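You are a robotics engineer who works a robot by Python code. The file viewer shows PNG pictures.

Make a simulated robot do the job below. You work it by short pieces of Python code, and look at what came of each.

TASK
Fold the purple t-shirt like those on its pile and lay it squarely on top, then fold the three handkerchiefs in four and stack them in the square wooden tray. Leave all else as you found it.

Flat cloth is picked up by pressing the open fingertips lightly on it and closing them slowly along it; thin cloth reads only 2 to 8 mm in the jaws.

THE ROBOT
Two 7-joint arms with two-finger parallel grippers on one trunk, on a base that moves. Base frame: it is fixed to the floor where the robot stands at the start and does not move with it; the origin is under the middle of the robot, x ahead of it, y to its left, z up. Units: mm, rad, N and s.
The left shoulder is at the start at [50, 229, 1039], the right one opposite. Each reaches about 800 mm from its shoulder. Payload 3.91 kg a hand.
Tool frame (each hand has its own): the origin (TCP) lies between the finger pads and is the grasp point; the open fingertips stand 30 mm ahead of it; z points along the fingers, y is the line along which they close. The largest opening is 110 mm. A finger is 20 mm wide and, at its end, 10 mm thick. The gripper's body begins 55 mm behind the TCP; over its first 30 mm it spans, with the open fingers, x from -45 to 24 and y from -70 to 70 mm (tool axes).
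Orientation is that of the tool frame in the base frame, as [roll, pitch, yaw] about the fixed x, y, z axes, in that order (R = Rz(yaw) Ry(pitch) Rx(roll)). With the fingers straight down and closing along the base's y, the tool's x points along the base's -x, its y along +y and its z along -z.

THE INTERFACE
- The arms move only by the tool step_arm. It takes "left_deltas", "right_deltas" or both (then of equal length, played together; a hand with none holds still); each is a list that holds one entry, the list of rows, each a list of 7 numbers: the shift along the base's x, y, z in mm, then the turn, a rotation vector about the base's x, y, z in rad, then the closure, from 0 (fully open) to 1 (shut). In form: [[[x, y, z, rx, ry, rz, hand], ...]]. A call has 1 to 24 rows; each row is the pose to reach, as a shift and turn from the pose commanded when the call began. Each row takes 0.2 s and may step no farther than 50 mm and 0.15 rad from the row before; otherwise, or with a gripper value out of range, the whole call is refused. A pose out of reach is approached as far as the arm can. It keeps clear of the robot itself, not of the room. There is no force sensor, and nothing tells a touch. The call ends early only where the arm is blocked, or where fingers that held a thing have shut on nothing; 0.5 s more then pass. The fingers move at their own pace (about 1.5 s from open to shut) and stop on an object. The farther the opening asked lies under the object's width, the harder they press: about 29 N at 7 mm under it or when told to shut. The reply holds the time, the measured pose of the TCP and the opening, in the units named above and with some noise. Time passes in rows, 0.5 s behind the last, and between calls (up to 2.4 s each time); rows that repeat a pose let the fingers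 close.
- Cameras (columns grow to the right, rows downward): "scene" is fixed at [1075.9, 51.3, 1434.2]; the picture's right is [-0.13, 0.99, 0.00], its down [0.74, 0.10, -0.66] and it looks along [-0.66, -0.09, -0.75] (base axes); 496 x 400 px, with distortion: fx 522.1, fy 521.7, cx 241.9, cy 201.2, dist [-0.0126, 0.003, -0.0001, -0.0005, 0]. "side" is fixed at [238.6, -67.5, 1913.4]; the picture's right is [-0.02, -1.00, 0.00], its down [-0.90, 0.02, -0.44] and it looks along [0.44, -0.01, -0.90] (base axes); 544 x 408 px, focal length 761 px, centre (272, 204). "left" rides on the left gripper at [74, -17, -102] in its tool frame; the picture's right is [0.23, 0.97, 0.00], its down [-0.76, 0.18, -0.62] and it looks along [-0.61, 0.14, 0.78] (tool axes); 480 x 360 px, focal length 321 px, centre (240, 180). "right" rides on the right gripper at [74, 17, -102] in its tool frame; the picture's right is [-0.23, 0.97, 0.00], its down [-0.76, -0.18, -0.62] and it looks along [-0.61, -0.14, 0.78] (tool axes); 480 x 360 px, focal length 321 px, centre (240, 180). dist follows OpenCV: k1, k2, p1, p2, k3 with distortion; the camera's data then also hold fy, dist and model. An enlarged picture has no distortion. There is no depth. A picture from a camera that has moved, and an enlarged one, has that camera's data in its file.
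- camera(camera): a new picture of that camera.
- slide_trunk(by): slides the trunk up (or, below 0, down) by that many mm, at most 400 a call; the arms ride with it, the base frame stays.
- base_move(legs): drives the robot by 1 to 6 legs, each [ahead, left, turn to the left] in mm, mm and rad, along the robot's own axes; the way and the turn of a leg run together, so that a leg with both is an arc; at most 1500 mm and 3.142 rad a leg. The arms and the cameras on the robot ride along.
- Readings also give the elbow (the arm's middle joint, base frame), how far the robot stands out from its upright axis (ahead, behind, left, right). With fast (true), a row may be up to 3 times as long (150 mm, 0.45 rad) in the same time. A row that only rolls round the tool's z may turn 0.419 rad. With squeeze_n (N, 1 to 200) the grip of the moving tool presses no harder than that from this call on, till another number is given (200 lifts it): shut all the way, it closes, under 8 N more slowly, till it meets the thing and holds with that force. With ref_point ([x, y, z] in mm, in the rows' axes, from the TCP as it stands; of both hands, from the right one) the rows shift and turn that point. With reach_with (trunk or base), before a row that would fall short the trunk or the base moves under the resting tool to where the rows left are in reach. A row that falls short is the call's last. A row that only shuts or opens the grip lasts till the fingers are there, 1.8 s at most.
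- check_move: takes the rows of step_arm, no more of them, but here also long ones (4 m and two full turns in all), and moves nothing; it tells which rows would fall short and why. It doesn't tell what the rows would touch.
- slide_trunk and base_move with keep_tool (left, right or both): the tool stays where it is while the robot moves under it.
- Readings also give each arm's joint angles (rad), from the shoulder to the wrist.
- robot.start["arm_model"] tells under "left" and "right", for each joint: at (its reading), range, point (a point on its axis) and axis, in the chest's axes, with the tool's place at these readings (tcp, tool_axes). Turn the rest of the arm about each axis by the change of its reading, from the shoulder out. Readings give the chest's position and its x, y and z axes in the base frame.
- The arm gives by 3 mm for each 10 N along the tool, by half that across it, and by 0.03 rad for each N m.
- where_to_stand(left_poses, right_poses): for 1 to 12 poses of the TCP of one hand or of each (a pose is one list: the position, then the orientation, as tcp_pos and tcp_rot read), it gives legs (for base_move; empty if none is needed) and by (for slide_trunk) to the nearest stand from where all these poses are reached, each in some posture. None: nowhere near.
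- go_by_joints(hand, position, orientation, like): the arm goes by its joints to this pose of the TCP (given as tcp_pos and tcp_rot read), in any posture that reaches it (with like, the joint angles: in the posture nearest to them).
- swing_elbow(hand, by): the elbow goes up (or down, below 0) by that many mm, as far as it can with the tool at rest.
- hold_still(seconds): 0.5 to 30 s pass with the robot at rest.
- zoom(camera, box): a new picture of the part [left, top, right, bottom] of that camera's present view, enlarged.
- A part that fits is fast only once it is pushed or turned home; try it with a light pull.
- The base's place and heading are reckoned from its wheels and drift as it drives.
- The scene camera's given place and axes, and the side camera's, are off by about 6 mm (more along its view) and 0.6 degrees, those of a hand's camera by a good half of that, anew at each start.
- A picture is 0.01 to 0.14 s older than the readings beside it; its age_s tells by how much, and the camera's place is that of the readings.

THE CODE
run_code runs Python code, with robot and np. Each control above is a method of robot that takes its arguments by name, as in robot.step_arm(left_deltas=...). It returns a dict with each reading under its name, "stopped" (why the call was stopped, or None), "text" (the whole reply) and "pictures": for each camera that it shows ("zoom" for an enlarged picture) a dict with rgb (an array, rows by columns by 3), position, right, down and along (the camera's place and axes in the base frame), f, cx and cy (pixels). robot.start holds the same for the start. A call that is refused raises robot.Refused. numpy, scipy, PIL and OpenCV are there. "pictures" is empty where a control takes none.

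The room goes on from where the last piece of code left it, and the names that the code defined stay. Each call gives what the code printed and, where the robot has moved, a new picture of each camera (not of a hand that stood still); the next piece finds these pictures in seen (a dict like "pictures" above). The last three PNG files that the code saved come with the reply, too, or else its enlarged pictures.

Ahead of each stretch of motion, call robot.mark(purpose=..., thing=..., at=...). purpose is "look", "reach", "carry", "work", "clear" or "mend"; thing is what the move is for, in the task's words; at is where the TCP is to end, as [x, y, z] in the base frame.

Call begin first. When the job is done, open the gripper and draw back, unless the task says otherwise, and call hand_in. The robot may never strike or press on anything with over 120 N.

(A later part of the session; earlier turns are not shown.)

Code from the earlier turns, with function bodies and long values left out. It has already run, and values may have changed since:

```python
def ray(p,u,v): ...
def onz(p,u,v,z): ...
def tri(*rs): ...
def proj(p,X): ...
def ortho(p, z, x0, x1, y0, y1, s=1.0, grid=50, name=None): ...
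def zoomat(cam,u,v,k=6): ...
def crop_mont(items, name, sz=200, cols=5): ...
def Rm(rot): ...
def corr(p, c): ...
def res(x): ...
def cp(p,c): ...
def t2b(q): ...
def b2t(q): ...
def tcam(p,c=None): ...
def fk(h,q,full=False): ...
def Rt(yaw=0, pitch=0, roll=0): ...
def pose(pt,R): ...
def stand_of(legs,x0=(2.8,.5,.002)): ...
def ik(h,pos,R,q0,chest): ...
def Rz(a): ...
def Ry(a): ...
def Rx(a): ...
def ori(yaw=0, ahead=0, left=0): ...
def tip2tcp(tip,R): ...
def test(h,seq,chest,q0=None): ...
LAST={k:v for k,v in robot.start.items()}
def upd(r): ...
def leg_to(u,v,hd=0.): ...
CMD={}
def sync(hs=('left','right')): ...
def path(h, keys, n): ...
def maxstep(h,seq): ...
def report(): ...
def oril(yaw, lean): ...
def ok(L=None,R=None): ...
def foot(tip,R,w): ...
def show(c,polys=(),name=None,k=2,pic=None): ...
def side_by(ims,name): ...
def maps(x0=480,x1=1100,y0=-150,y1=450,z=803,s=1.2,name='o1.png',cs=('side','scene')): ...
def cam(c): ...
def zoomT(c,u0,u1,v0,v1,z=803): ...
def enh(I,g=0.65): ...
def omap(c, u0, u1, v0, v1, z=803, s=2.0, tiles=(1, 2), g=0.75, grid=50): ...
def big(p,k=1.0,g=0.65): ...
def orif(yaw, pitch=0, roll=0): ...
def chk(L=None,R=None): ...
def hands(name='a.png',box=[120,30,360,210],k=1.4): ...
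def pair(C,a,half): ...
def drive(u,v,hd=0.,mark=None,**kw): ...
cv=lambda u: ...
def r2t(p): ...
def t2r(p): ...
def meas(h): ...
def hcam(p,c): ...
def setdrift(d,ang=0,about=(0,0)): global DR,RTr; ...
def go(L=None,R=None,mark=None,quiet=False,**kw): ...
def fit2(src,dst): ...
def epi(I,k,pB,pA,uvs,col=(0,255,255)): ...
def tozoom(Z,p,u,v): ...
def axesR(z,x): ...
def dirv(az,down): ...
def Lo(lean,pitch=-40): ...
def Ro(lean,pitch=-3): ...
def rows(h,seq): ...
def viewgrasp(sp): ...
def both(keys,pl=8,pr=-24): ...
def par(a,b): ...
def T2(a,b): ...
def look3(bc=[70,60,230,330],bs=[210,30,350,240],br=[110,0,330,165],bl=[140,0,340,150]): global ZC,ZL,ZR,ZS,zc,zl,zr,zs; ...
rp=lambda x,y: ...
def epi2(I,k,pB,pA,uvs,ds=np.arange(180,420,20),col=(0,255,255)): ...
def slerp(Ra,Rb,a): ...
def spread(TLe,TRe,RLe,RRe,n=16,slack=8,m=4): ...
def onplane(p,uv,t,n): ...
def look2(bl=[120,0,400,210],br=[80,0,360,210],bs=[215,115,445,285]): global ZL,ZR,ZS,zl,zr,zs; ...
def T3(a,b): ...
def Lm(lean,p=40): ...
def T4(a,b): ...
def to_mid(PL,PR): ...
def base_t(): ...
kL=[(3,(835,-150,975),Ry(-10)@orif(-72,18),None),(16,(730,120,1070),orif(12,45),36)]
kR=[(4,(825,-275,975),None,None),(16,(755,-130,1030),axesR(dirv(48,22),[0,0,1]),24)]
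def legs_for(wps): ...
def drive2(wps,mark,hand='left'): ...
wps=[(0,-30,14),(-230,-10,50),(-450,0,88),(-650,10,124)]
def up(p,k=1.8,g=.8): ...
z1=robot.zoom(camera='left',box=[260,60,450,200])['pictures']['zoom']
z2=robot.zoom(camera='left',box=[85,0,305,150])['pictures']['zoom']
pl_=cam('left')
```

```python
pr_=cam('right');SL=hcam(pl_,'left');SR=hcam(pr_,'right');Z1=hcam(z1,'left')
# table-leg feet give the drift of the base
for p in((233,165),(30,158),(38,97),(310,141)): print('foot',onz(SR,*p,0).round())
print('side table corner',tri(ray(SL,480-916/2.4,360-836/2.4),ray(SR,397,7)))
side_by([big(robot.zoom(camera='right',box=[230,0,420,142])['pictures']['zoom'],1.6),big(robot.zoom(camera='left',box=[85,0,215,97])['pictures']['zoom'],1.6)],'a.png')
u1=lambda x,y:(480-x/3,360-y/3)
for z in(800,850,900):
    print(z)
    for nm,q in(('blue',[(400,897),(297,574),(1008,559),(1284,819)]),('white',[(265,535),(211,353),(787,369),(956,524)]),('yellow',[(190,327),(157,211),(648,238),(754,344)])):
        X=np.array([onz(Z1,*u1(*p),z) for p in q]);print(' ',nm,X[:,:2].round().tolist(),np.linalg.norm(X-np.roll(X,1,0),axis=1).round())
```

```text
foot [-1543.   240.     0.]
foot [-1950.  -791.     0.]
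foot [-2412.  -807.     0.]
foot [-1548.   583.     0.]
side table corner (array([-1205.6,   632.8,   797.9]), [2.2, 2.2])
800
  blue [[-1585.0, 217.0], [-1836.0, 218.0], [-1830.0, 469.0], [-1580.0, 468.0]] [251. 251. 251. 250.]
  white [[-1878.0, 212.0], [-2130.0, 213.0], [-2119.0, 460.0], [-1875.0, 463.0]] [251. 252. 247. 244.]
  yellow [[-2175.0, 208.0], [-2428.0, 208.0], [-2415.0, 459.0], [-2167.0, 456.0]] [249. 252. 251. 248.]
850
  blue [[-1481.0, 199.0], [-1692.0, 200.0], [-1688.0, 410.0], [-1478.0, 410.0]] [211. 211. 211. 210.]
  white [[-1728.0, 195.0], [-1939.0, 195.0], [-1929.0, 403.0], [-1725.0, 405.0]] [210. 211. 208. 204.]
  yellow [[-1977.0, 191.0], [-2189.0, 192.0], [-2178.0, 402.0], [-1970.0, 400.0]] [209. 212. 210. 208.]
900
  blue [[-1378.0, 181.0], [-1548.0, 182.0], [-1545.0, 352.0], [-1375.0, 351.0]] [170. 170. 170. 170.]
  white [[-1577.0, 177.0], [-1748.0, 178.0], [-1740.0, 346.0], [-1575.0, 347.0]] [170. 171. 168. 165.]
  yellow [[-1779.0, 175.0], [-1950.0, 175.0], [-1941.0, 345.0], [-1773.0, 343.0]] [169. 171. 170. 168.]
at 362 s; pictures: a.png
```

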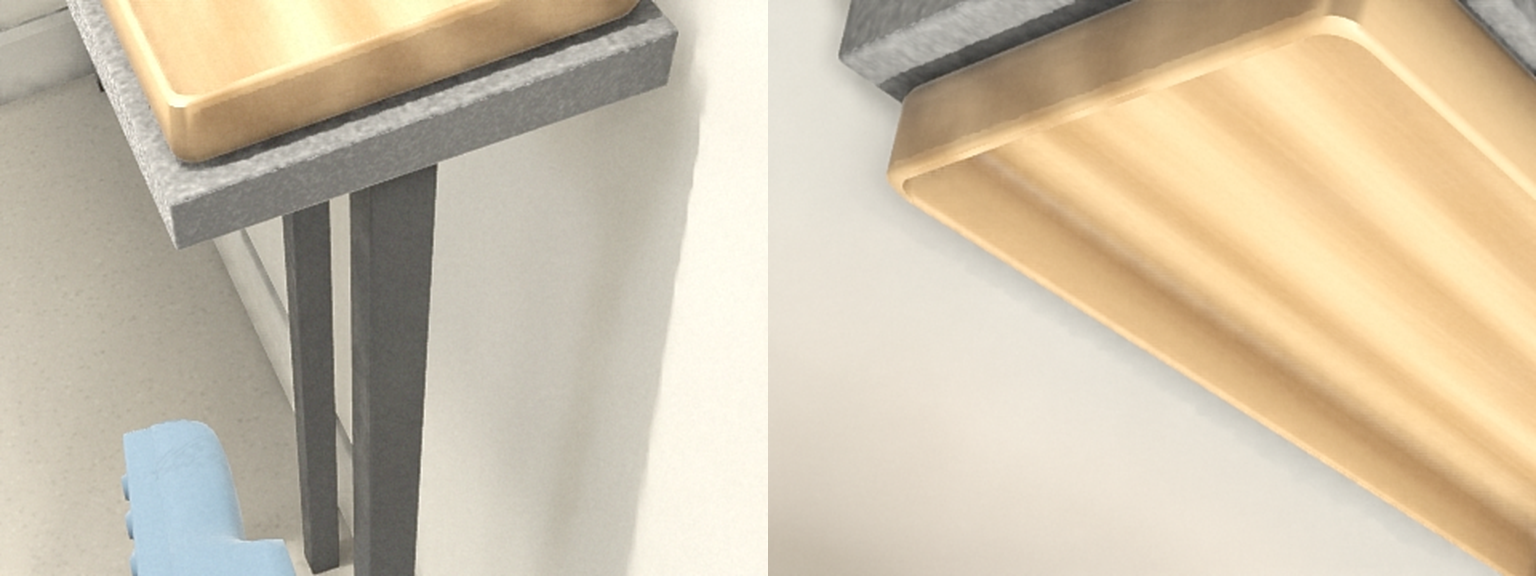

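```python
P_,hd=base_t()
def rel(a,l,z): P_,hd=base_t();return P_+Rz(hd)@np.array([a,l,0.])+[0,0,z]
kL=[(10,rel(400,250,1080),orif(hd+88,48),40)]
if ok(kL): go(kL,mark=('look','third handkerchief: the last unseen table','left'))
pl_=cam('left');up(pl_,2.6).save('a.png')
```

```text
left tip [-1071.8   168.5  1081.3] err [ 0.1 -0.5  1.3] rot err 0.4 w 39.3 q [2.445, 0.36, -2.272, 1.915, 1.915, -1.861, 2.651]
right tip [-866.9  353.3 1030. ] err [-0.5 -0.2 -0.1] rot err 0.1 w 23.9 q [1.513, 0.956, -1.587, 2.447, -2.651, 0.745, 1.147]
elbows [-1044.      5.8  1348.1] [-397.3  468.3 1118.1]
at 365 s; pictures: scene, left, side, a.png
```

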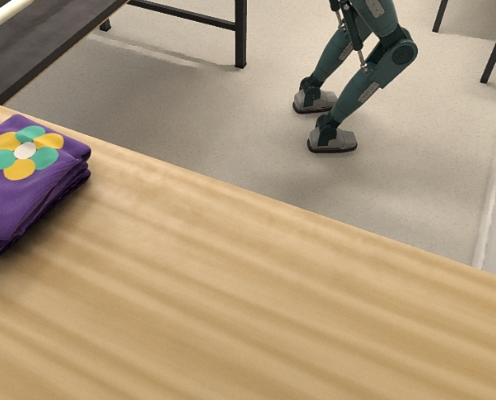

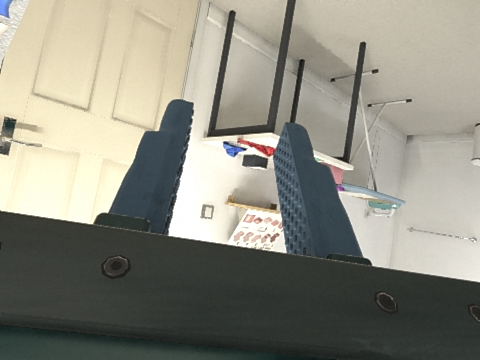

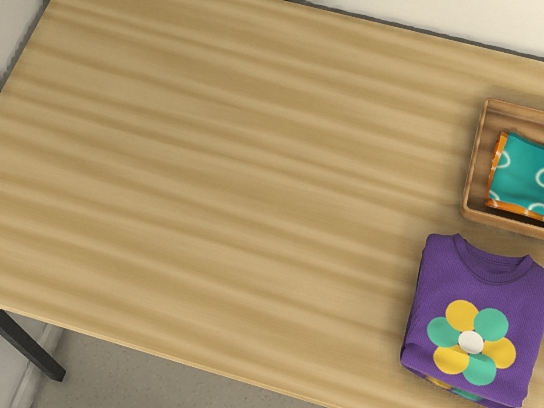

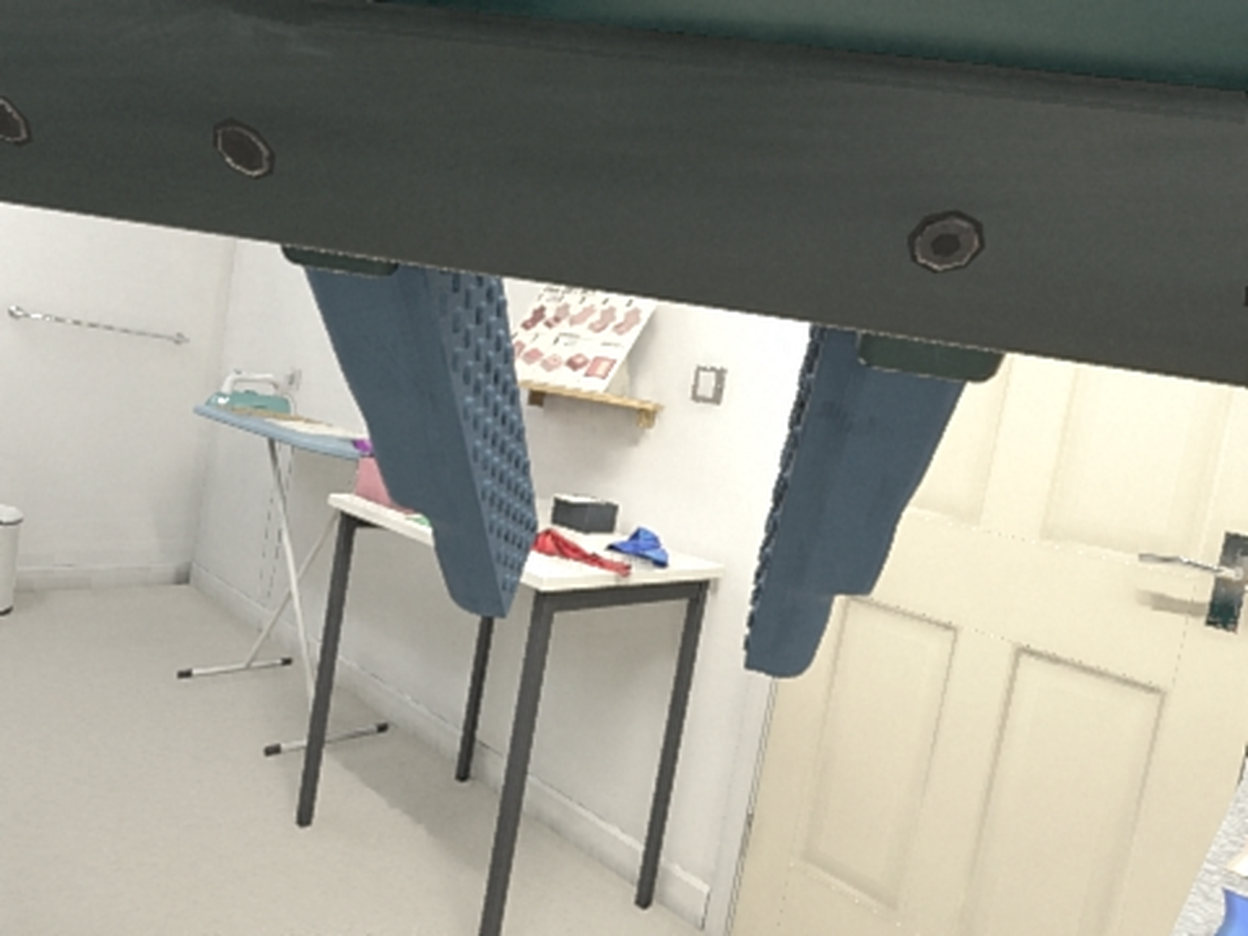

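```python
z3=robot.zoom(camera='left',box=[205,120,295,188])['pictures']['zoom'];z4=robot.zoom(camera='left',box=[300,140,420,230])['pictures']['zoom']
up(z3,2.6).save('a.png');up(z4,2.2).save('b.png')
Z3=hcam(z3,'left')
```

```text
at 365 s; pictures: a.png, b.png
```

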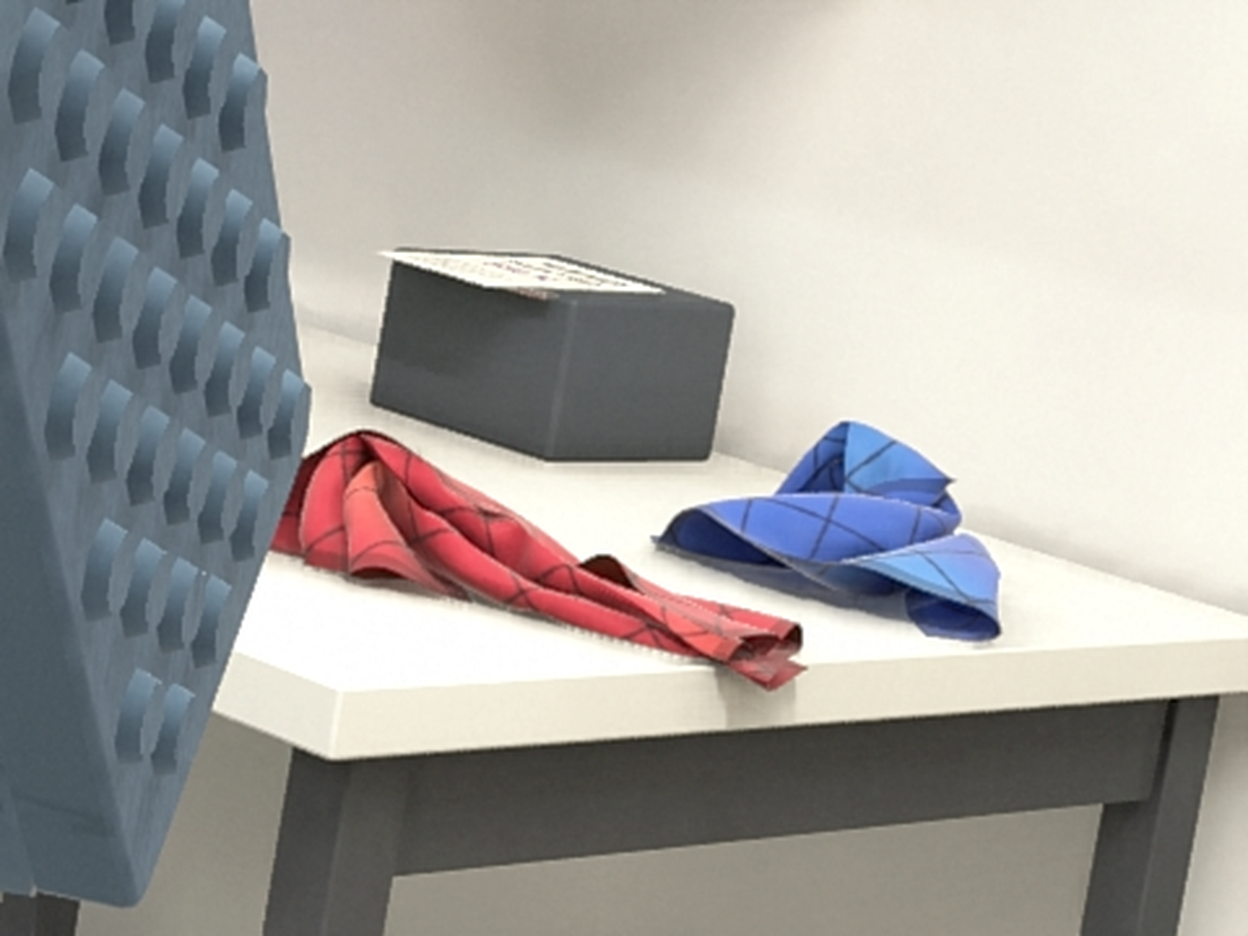

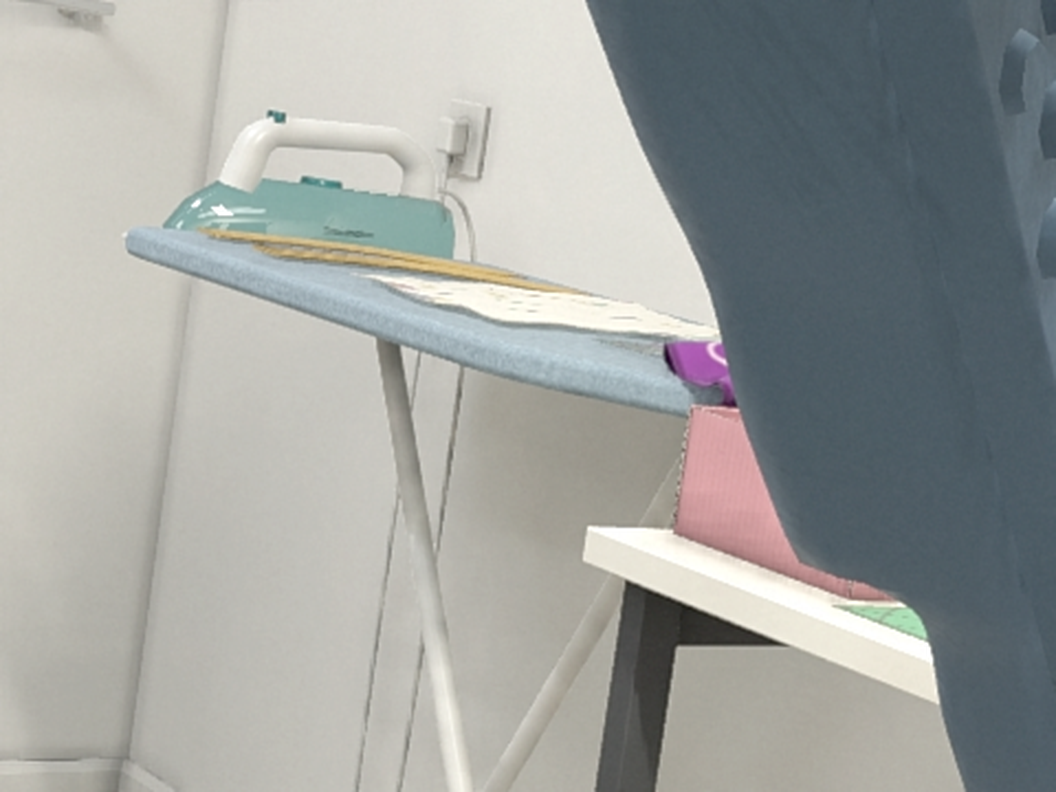

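```python
S=hcam(seen['scene'],'scene');SL2=hcam(pl_,'left')
for p in((240,67),(105,30),(313,108),(332,146)): print('scene floor',onz(S,*p,0).round())
print('dark top',onz(S,130,0,780).round(),onz(S,0,105,780).round())
u2=lambda x,y:(480-x/2.6,360-y/2.6)
for p in((303,824),(645,905),(462,780),(180,677),(268,752),(385,729),(192,585)): print('floor',onz(SL2,*u2(*p),0).round())
for z in(750,800,850): print(z,[onz(SL2,*u2(*p),z).round().tolist() for p in((330,495),(541,578),(722,566))])
Z2=hcam(z2,'left');u3=lambda x,y:(480-x/2.4,360-y/2.4)
X=np.array([onz(Z2,*u3(*p),833) for p in((118,376),(478,341),(1052,703),(645,858))]);print(X.round(),np.linalg.norm(X-np.roll(X,1,0),axis=1).round())
```

```text
scene floor [-891. -500.    0.]
scene floor [ -896. -1264.     0.]
scene floor [-748.  -86.    0.]
scene floor [-552.   64.    0.]
dark top [  -3. -395.  780.] [ 461. -401.  780.]
floor [-1972. -1499.     0.]
floor [-2463.  -820.     0.]
floor [-2446. -1507.     0.]
floor [-2041. -2517.     0.]
floor [-2059. -1891.     0.]
floor [-2430. -1893.     0.]
floor [-2457. -3591.     0.]
750 [[-2088.0, -1806.0, 750.0], [-2093.0, -943.0, 750.0], [-2744.0, -969.0, 750.0]]
800 [[-1934.0, -1522.0, 800.0], [-1938.0, -778.0, 800.0], [-2499.0, -800.0, 800.0]]
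850 [[-1779.0, -1238.0, 850.0], [-1782.0, -612.0, 850.0], [-2254.0, -630.0, 850.0]]
[[-1513.   425.   833.]
 [-1513.   612.   833.]
 [-1216.   618.   833.]
 [-1210.   430.   833.]] [303. 187. 298. 188.]
at 365 s; pictures: none, as the robot has not moved
```

```python
Z4=hcam(z4,'left');o,d=ray(Z4,480-700/2.2,360-370/2.2)
for s in(1900,2050,2200,2400,2600): print(s,(o+d*s).round())
Tg=o+d*2050;print('box corner',onz(Z4,480-675/2.2,360-533/2.2,800).round(),onz(Z4,480-850/2.2,360-598/2.2,800).round())
P_,hd=base_t()
for h2 in(150,160,170,180):
    q=dict(SL2);Q=Rz(h2-hd);q['position']=np.array([-1330,-60,0])+Q@(SL2['position']-P_)
    for kk in('right','down','along'): q[kk]=Q@SL2[kk]
    print(h2,proj(q,Tg).round(),q['position'].round())
```

```text
1900 [-1914. -1375.   934.]
2050 [-1989. -1504.   919.]
2200 [-2064. -1633.   905.]
2400 [-2164. -1805.   886.]
2600 [-2264. -1978.   867.]
box corner [-2002. -1529.   800.] [-2006. -1309.   800.]
150 [[324. 176.]] [-1740.    51.  1113.]
160 [[268. 166.]] [-1753.   -21.  1113.]
170 [[211. 154.]] [-1753.   -95.  1113.]
180 [[148. 140.]] [-1740.  -168.  1113.]
at 365 s; pictures: none, as the robot has not moved
```

```python
wps=[(-1000,0,146),(-1330,-60,166)]
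r=drive2(wps,('look','third handkerchief: the purple cloth by the pink box'))
pl2=cam('left');up(pl2,2.6).save('a.png')
z5=robot.zoom(camera='left',box=[185,110,305,200])['pictures']['zoom'];up(z5,2.6).save('b.png')
```

```text
stand (array([-1313.8,   -63. ,     0. ]), np.float64(166.17134746656862)) None
left tip [-1760.1  -209.3  1081.2] err [0.  0.  1.3] rot err 0.0 w 39.3 q [2.445, 0.36, -2.271, 1.918, 1.911, -1.859, 2.653]
right tip [-1722.9    64.3  1030.2] err [0. 0. 0.] rot err 0.0 w 23.9 q [1.513, 0.956, -1.587, 2.447, -2.649, 0.745, 1.147]
at 370 s; pictures: scene, right, left, side, a.png, b.png
```

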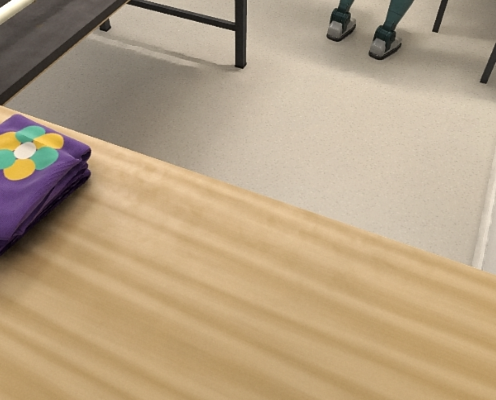

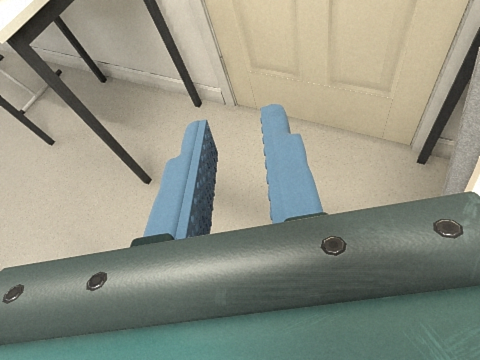

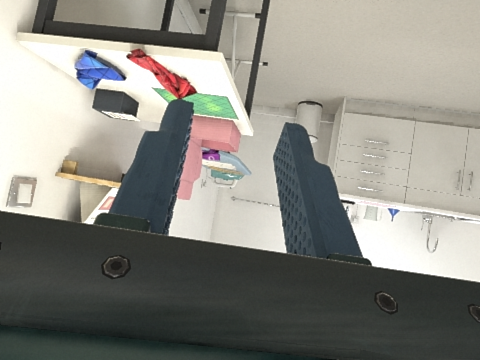

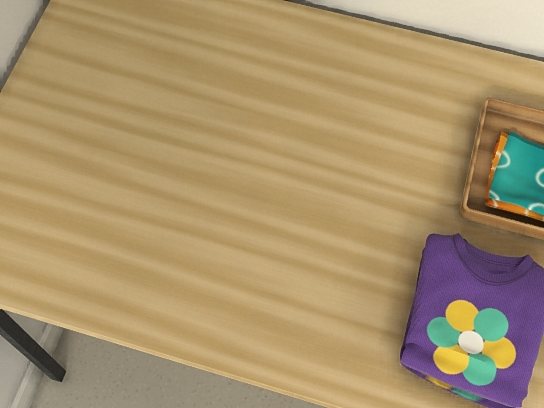

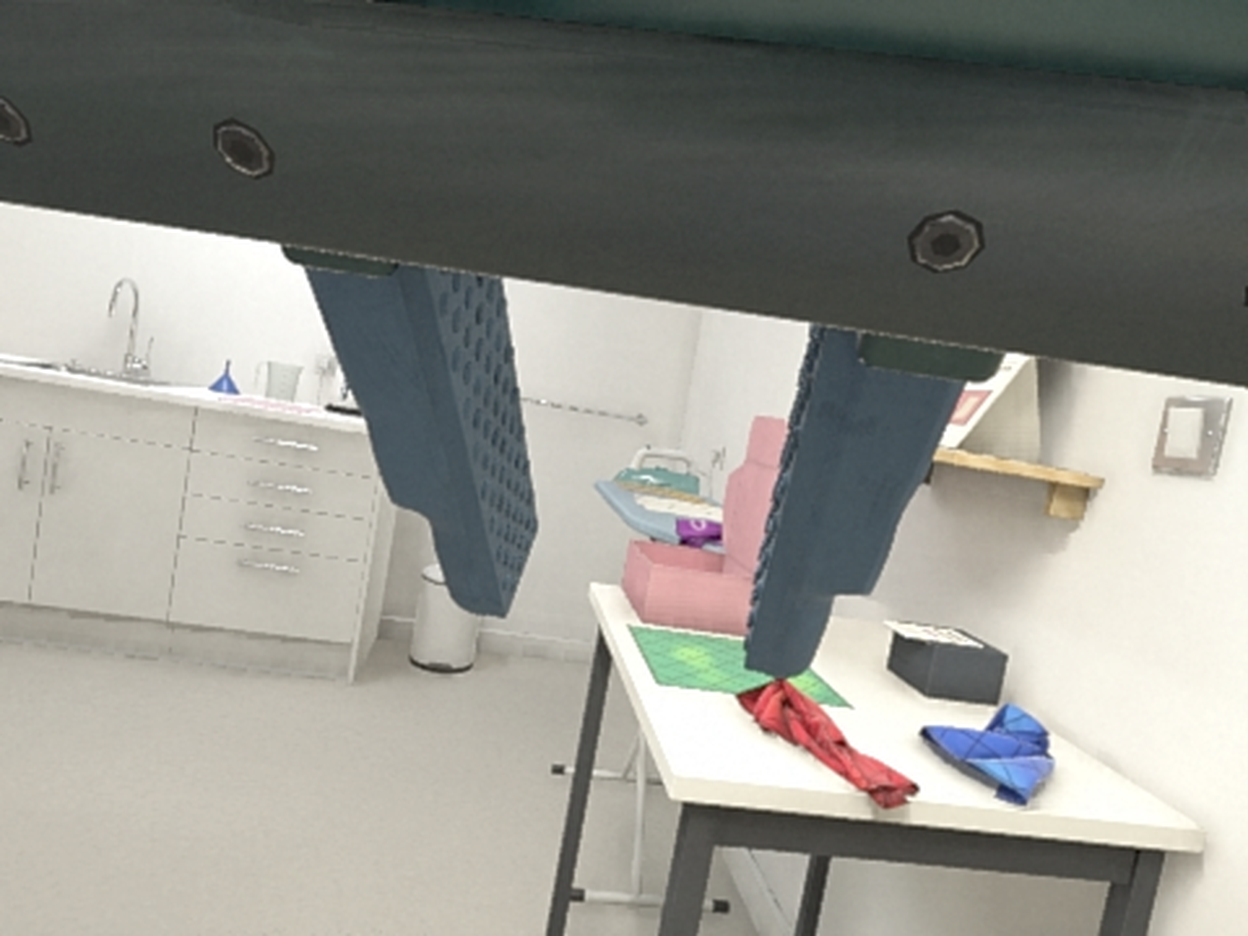

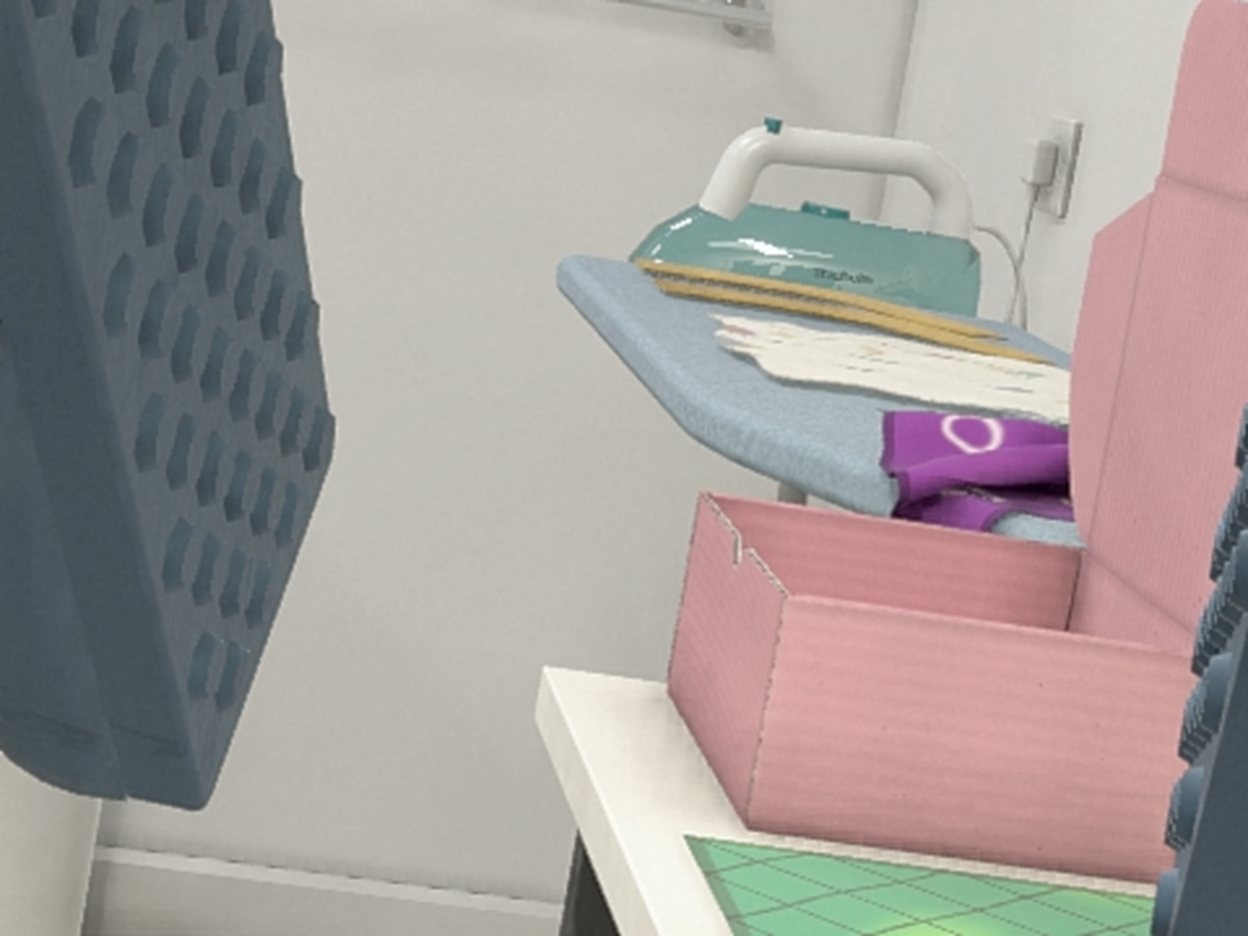

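```python
z6=robot.zoom(camera='left',box=[80,85,160,145])['pictures']['zoom'];z7=robot.zoom(camera='left',box=[175,135,255,195])['pictures']['zoom'];z8=robot.zoom(camera='left',box=[60,40,250,140])['pictures']['zoom']
up(z6,2.4).save('a.png');up(z7,2.6).save('b.png');up(z8,2.6).save('c.png')
Z5=hcam(z5,'left')
print(tri(ray(Z4,480-668/2.2,360-343/2.2),ray(Z5,480-883/2.6,360-412/2.6)))
print('iron button',tri(ray(Z4,480-277/2.2,360-117/2.2),ray(Z5,480-773/2.6,360-125/2.6)))
print('table corner',tri(ray(Z4,480-588/2.2,360-527/2.2),ray(Z5,480-545/2.6,360-668/2.6)))
print('board end',tri(ray(Z4,480-128/2.2,360-235/2.2),ray(Z5,480-560/2.6,360-262/2.6)))
```

```text
(array([-2076.1, -1705.1,   913.9]), [1.9, 1.9])
iron button (array([-2143.5, -2633.4,  1009.5]), [2.7, 2.7])
table corner (array([-1900.8, -1463.1,   812.2]), [1.0, 1.0])
board end (array([-1989. , -2552.7,   883.9]), [1.3, 1.3])
at 370 s; pictures: a.png, b.png, c.png
```

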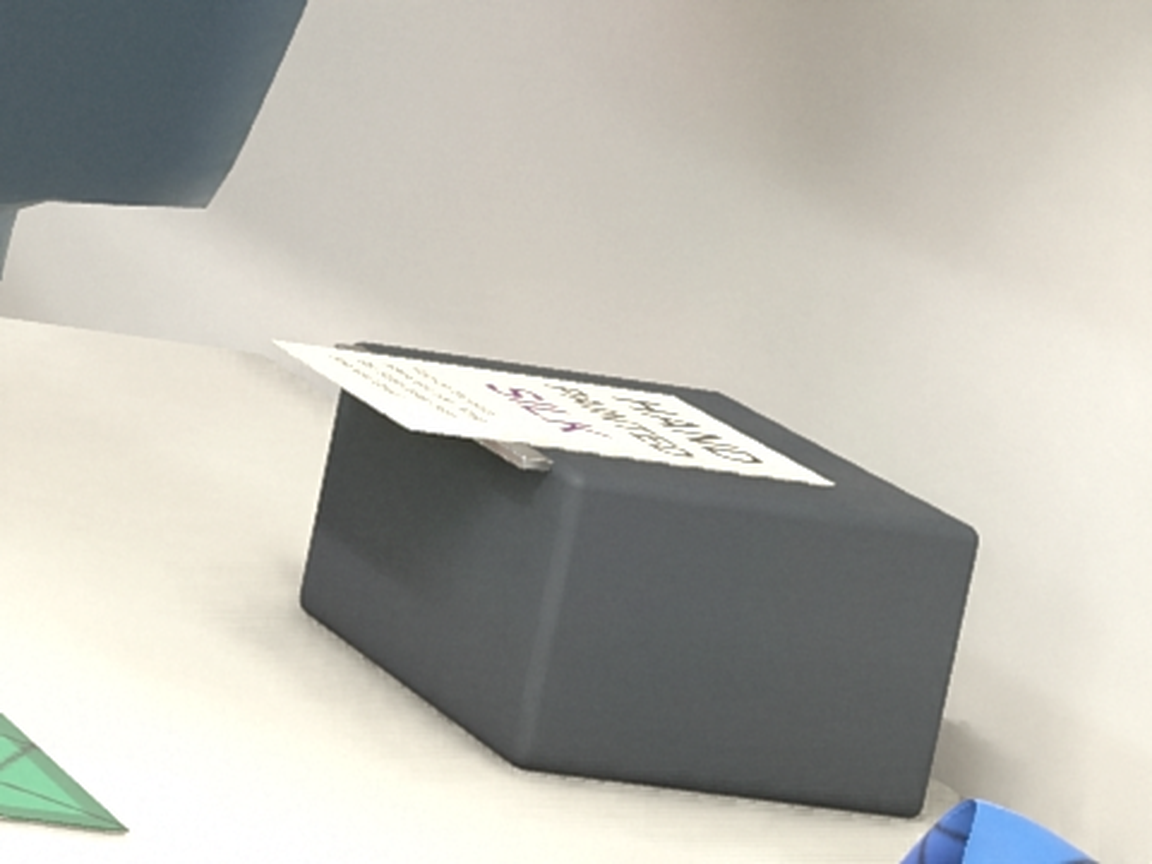

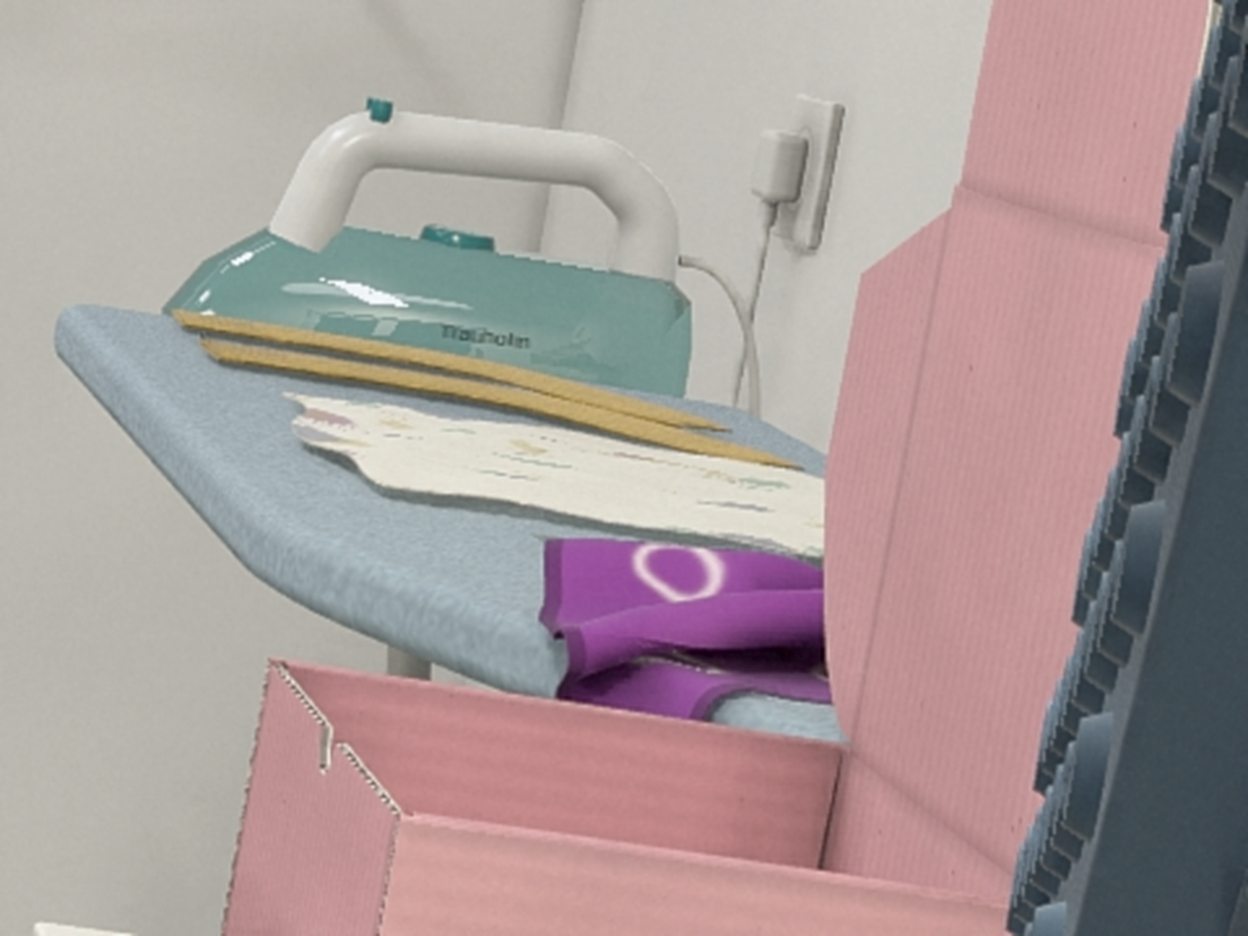

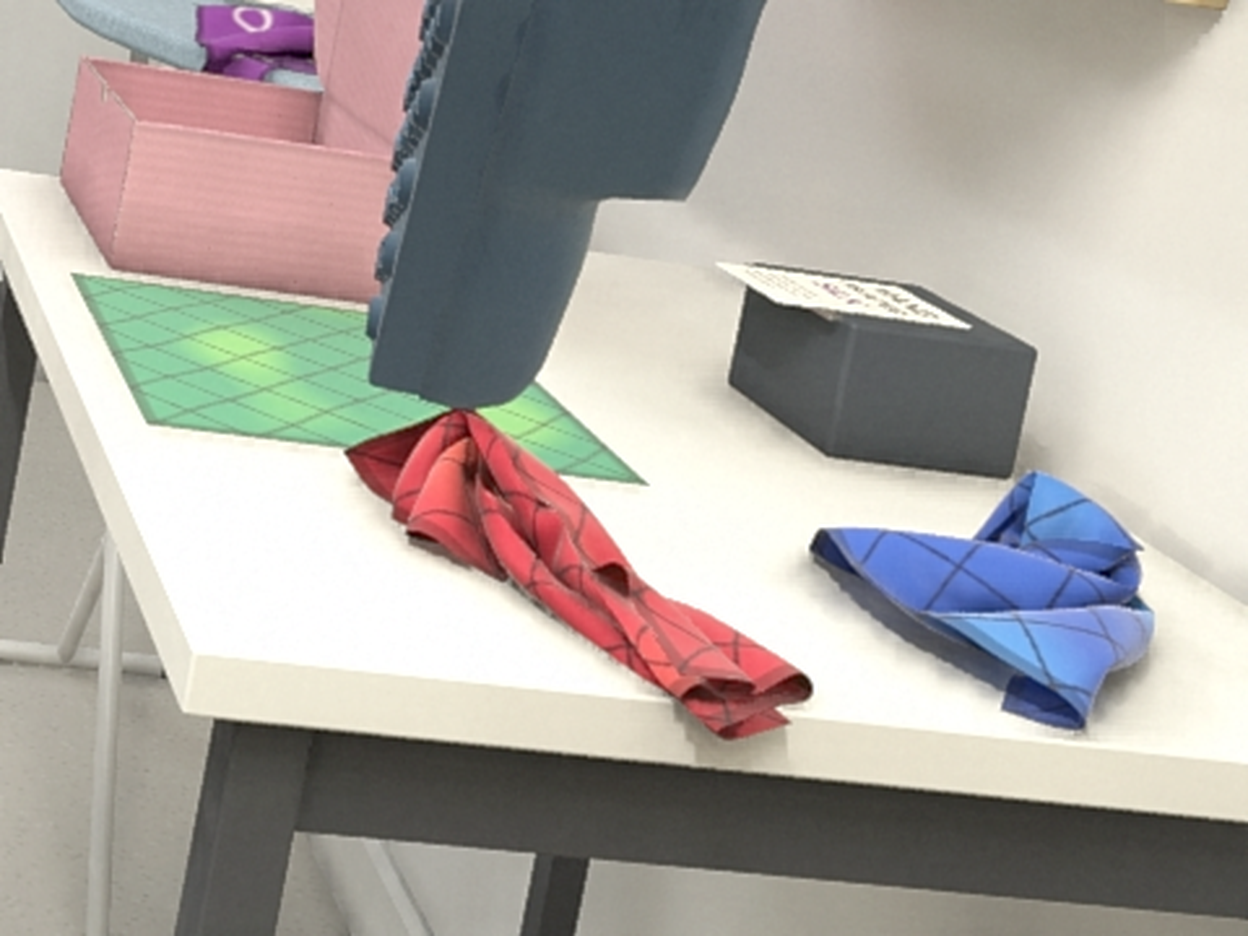

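```python
wps=[(-1430,-760,180),(-1570,-1520,180)]
r=drive2(wps,('reach','purple handkerchief on the ironing board'))
```

```text
stand (array([-1568.7, -1480. ,     0. ]), np.float64(179.40667253409063)) None
left tip [-1970.2 -1727.2  1080.6] err [0.  0.  1.3] rot err 0.0 w 39.3 q [2.445, 0.36, -2.272, 1.918, 1.911, -1.859, 2.653]
right tip [-1996.8 -1452.6  1029.9] err [0. 0. 0.] rot err 0.0 w 23.9 q [1.513, 0.956, -1.587, 2.447, -2.651, 0.745, 1.147]
at 383 s; pictures: scene, right, left, side
```

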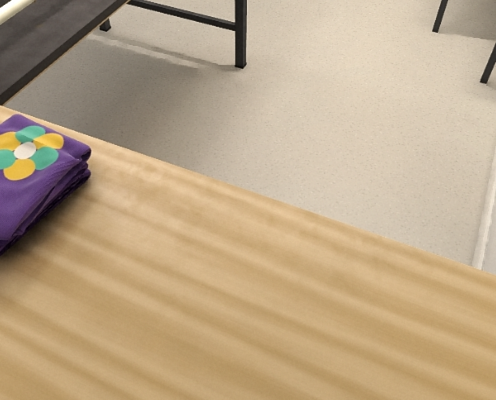

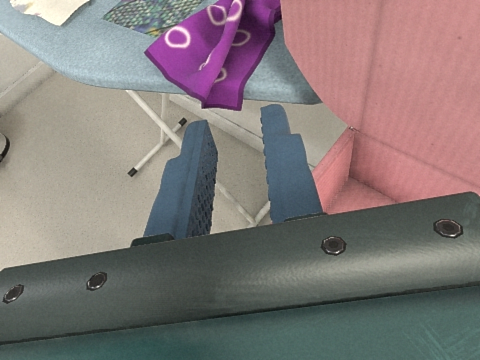

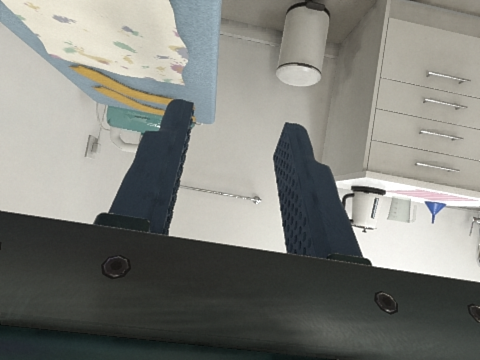

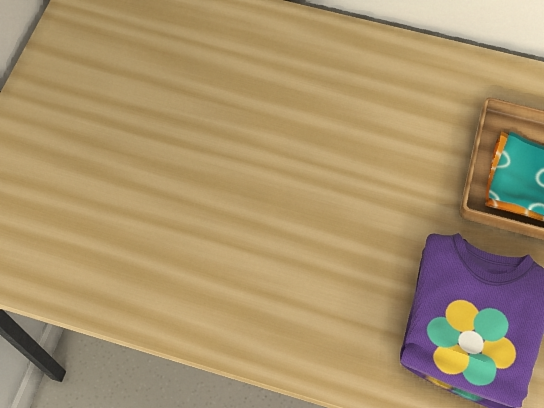

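```python
zr=robot.zoom(camera='right',box=[120,0,300,135])['pictures']['zoom'];ZR=hcam(zr,'right');big(zr,2.6,.7).save('a.png')
SR=hcam(seen['right'],'right')
for z in(860,880,900): print(z,[onz(SR,*p,z).round().tolist() for p in((202,108),(241,109),(144,53),(280,15),(325,100),(100,85))])
print('lid',[onz(SR,352,129,z).round() for z in(880,900)],SR['position'])
```

```text
860 [[-2075.0, -1634.0, 860.0], [-2100.0, -1590.0, 860.0], [-2104.0, -1791.0, 860.0], [-2259.0, -1655.0, 860.0], [-2161.0, -1514.0, 860.0], [-2024.0, -1801.0, 860.0]]
880 [[-2066.0, -1616.0, 880.0], [-2089.0, -1575.0, 880.0], [-2093.0, -1762.0, 880.0], [-2237.0, -1636.0, 880.0], [-2146.0, -1504.0, 880.0], [-2019.0, -1771.0, 880.0]]
900 [[-2057.0, -1598.0, 900.0], [-2078.0, -1560.0, 900.0], [-2082.0, -1732.0, 900.0], [-2216.0, -1616.0, 900.0], [-2131.0, -1494.0, 900.0], [-2013.0, -1742.0, 900.0]]
lid [array([-2128., -1461.,   880.]), array([-2115., -1454.,   900.])] [-1944.6 -1370.9  1149. ]
at 383 s; pictures: a.png
```

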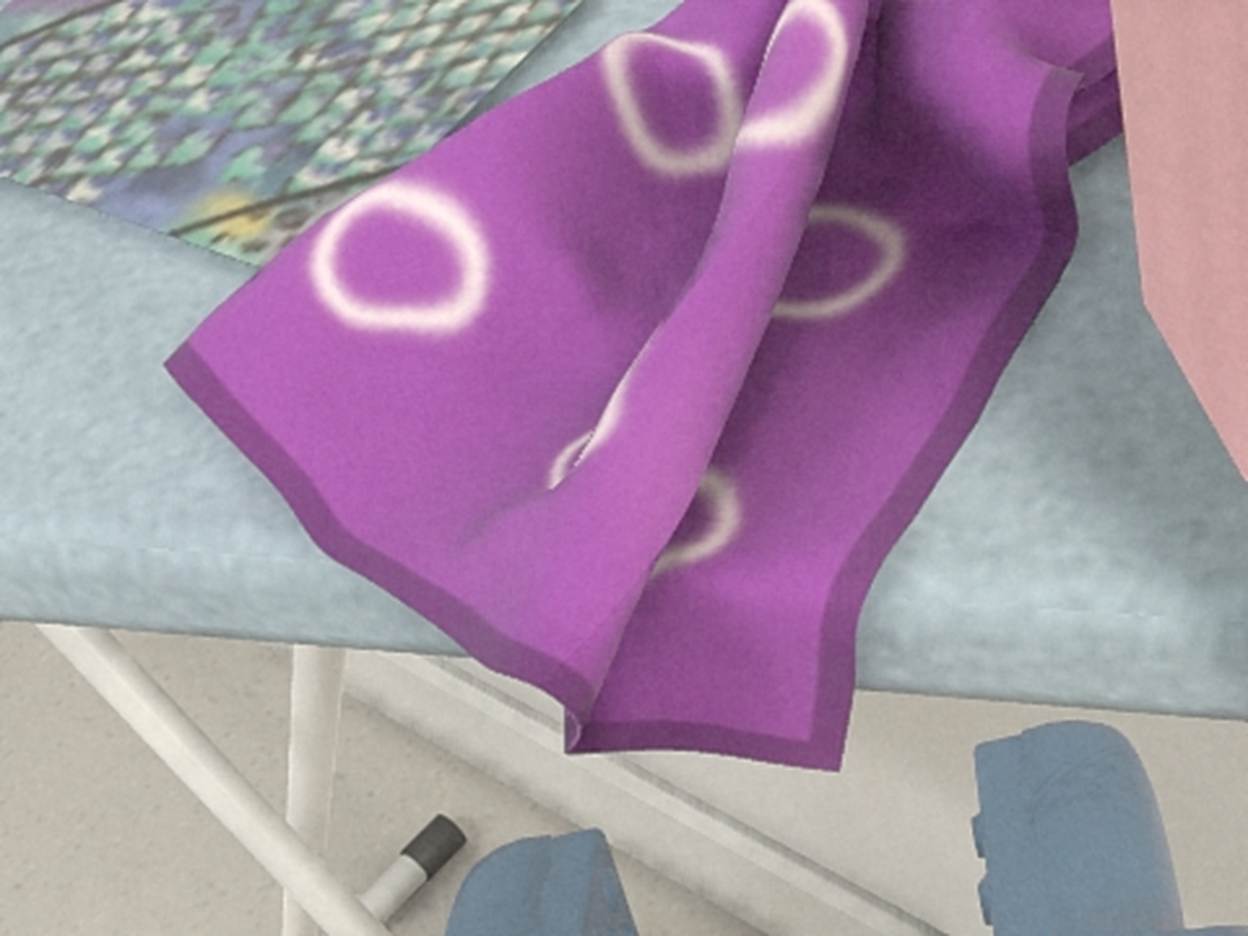

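```python
print('table end',onz(SR,256,221,800).round(),onz(SR,272,200,800).round(),'box rim',onz(SR,352,129,885).round(),onz(SR,314,168,885).round())
Cp=np.array([-2100,-1590,860.])
def RP(az,dn,roll=0):
    z=dirv(az,dn);x=dirv(az+90,0);return axesR(z,x)@Rz(roll)
for az in(180,190):
    for back in(120,):
        R_=RP(az,8);kL=[(16,Cp-back*R_[:,2]+[0,-15,25],R_,40),(21,Cp+15*R_[:,2],None,None)]
        print(az,back,ok(kL))
```

```text
table end [-2013. -1506.   800.] [-2045. -1508.   800.] box rim [-2125. -1459.   885.] [-2069. -1463.   885.]
NOT OK {'left': (np.float64(36.4), 0.161)} left hand would fall short: row 12, 13, 14, 15, 16, 17, 18, 19, 20, 21 (row 12: joint 3, 6 at its end (1 is at the shoulder); short by 7.0 mm and 0.087 rad; another posture of the arm reaches the last pose; with reach_with the robot looks for a place from which the rows are in reach)
180 120 False
NOT OK {'left': (np.float64(35.7), 0.153)} left hand would fall short: row 5, 6, 7, 8, 9, 10, 11, 12, 13, 14, 15, 16, 17, 18, 19, 20, 21 (row 5: the arm would meet the other arm; short by 14.0 mm and 0.105 rad; another posture of the arm reaches the last pose; with reach_with the robot looks for a place from which the rows are in reach)
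190 120 False
at 383 s; pictures: scene, side
```

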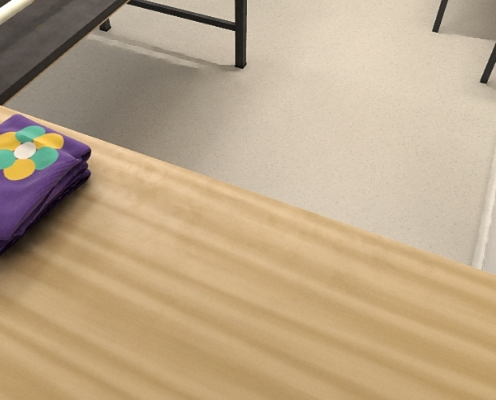

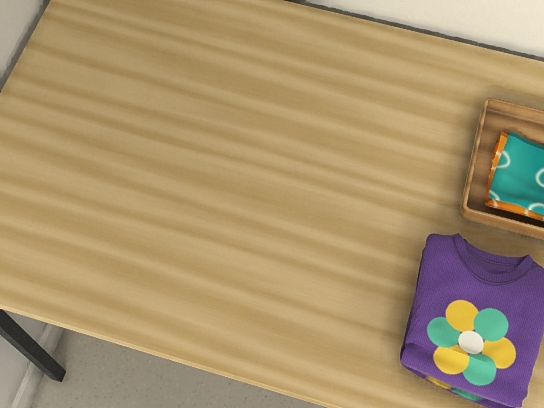

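```python
def okq(L=None,R=None):
    ks={h:k_ for h,k_ in(('left',L),('right',R)) if k_};n=max(k_[-1][0] for k_ in ks.values())
    seq={h:path(h,k_,n) for h,k_ in ks.items()};st=max(1,int(np.ceil(n/24)))
    t=robot.check_move(**{h+'_deltas':[rows(h,s[::-1][::st][::-1])] for h,s in seq.items()})['text']
    return 'ok' if 'short' not in t else t[t.find('('):][:70]
def RP2(az,dn,side): return axesR(dirv(az,dn),dirv(az+90*side,0))
Cp=np.array([-2110,-1600,840.])
for side in(1,-1):
  for az,dn in((170,20),(180,25),(190,25),(175,5)):
    for sh in((0,0),(-80,0),(-80,-80)):
        R_=RP2(az,dn,side);c=Cp+[sh[0],sh[1],0]
        kL=[(10,c-110*R_[:,2]+[0,-60,90],slerp(CMD['left'][1],R_,.6),40),(18,c-110*R_[:,2]+[0,-10,20],R_,40),(23,c+15*R_[:,2],None,None)]
        print(side,az,dn,sh,okq(kL))
```

```text
1 170 20 (0, 0) ok
1 170 20 (-80, 0) ok
1 170 20 (-80, -80) ok
1 180 25 (0, 0) ok
1 180 25 (-80, 0) ok
1 180 25 (-80, -80) ok
1 190 25 (0, 0) ok
1 190 25 (-80, 0) ok
1 190 25 (-80, -80) ok
1 175 5 (0, 0) (row 10: joint 3, 6 at its end (1 is at the shoulder); short by 13.0 m
1 175 5 (-80, 0) (row 12: joint 3, 6 at its end (1 is at the shoulder); short by 12.0 m
1 175 5 (-80, -80) (row 10: joint 3, 6 at its end (1 is at the shoulder); short by 4.0 mm
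-1 170 20 (0, 0) (row 14: joint 4, 7 at its end (1 is at the shoulder); short by 10.0 m
-1 170 20 (-80, 0) ok
-1 170 20 (-80, -80) ok
-1 180 25 (0, 0) ok
-1 180 25 (-80, 0) ok
-1 180 25 (-80, -80) ok
-1 190 25 (0, 0) (row 7: joint 3, 7 at its end (1 is at the shoulder); short by 12.0 mm
-1 190 25 (-80, 0) ok
-1 190 25 (-80, -80) ok
-1 175 5 (0, 0) ok
-1 175 5 (-80, 0) ok
-1 175 5 (-80, -80) ok
at 383 s; pictures: scene, side
```

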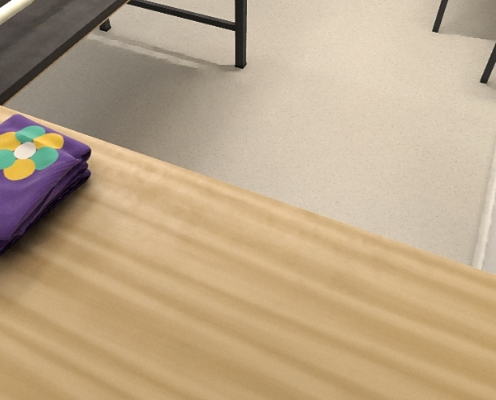

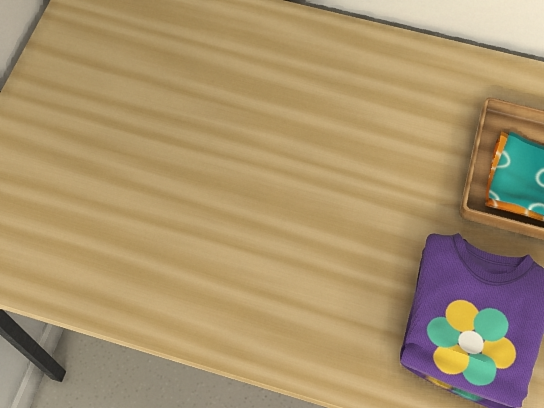

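```python
R_=RP2(186,22,1);c=Cp
kL=[(11,c-110*R_[:,2]+[0,-65,90],slerp(CMD['left'][1],R_,.58),40),(19,c-105*R_[:,2]+[0,-10,15],R_,44)]
if ok(kL):
    go(kL,mark=('reach','purple handkerchief corner','left'))
    zl=robot.zoom(camera='left',box=[100,0,380,210])['pictures']['zoom'];ZL=hcam(zl,'left');zr=robot.zoom(camera='right',box=[120,0,300,135])['pictures']['zoom'];ZR=hcam(zr,'right')
    side_by([big(zl,1.8),big(zr,1.8)],'a.png')
```

```text
left tip [-2012.8 -1599.3   896.1] err [0.4 0.5 1.7] rot err 0.3 w 45.2 q [1.927, 0.07, -2.56, 2.342, 0.433, -1.709, 1.164]
right tip [-1996.5 -1452.2  1030.2] err [0.3 0.3 0.2] rot err 0.1 w 23.9 q [1.513, 0.956, -1.587, 2.447, -2.649, 0.745, 1.147]
elbows [-1918.4 -1715.9  1222. ] [-1810.  -1006.7  1117.9]
at 387 s; pictures: scene, left, side, a.png
```

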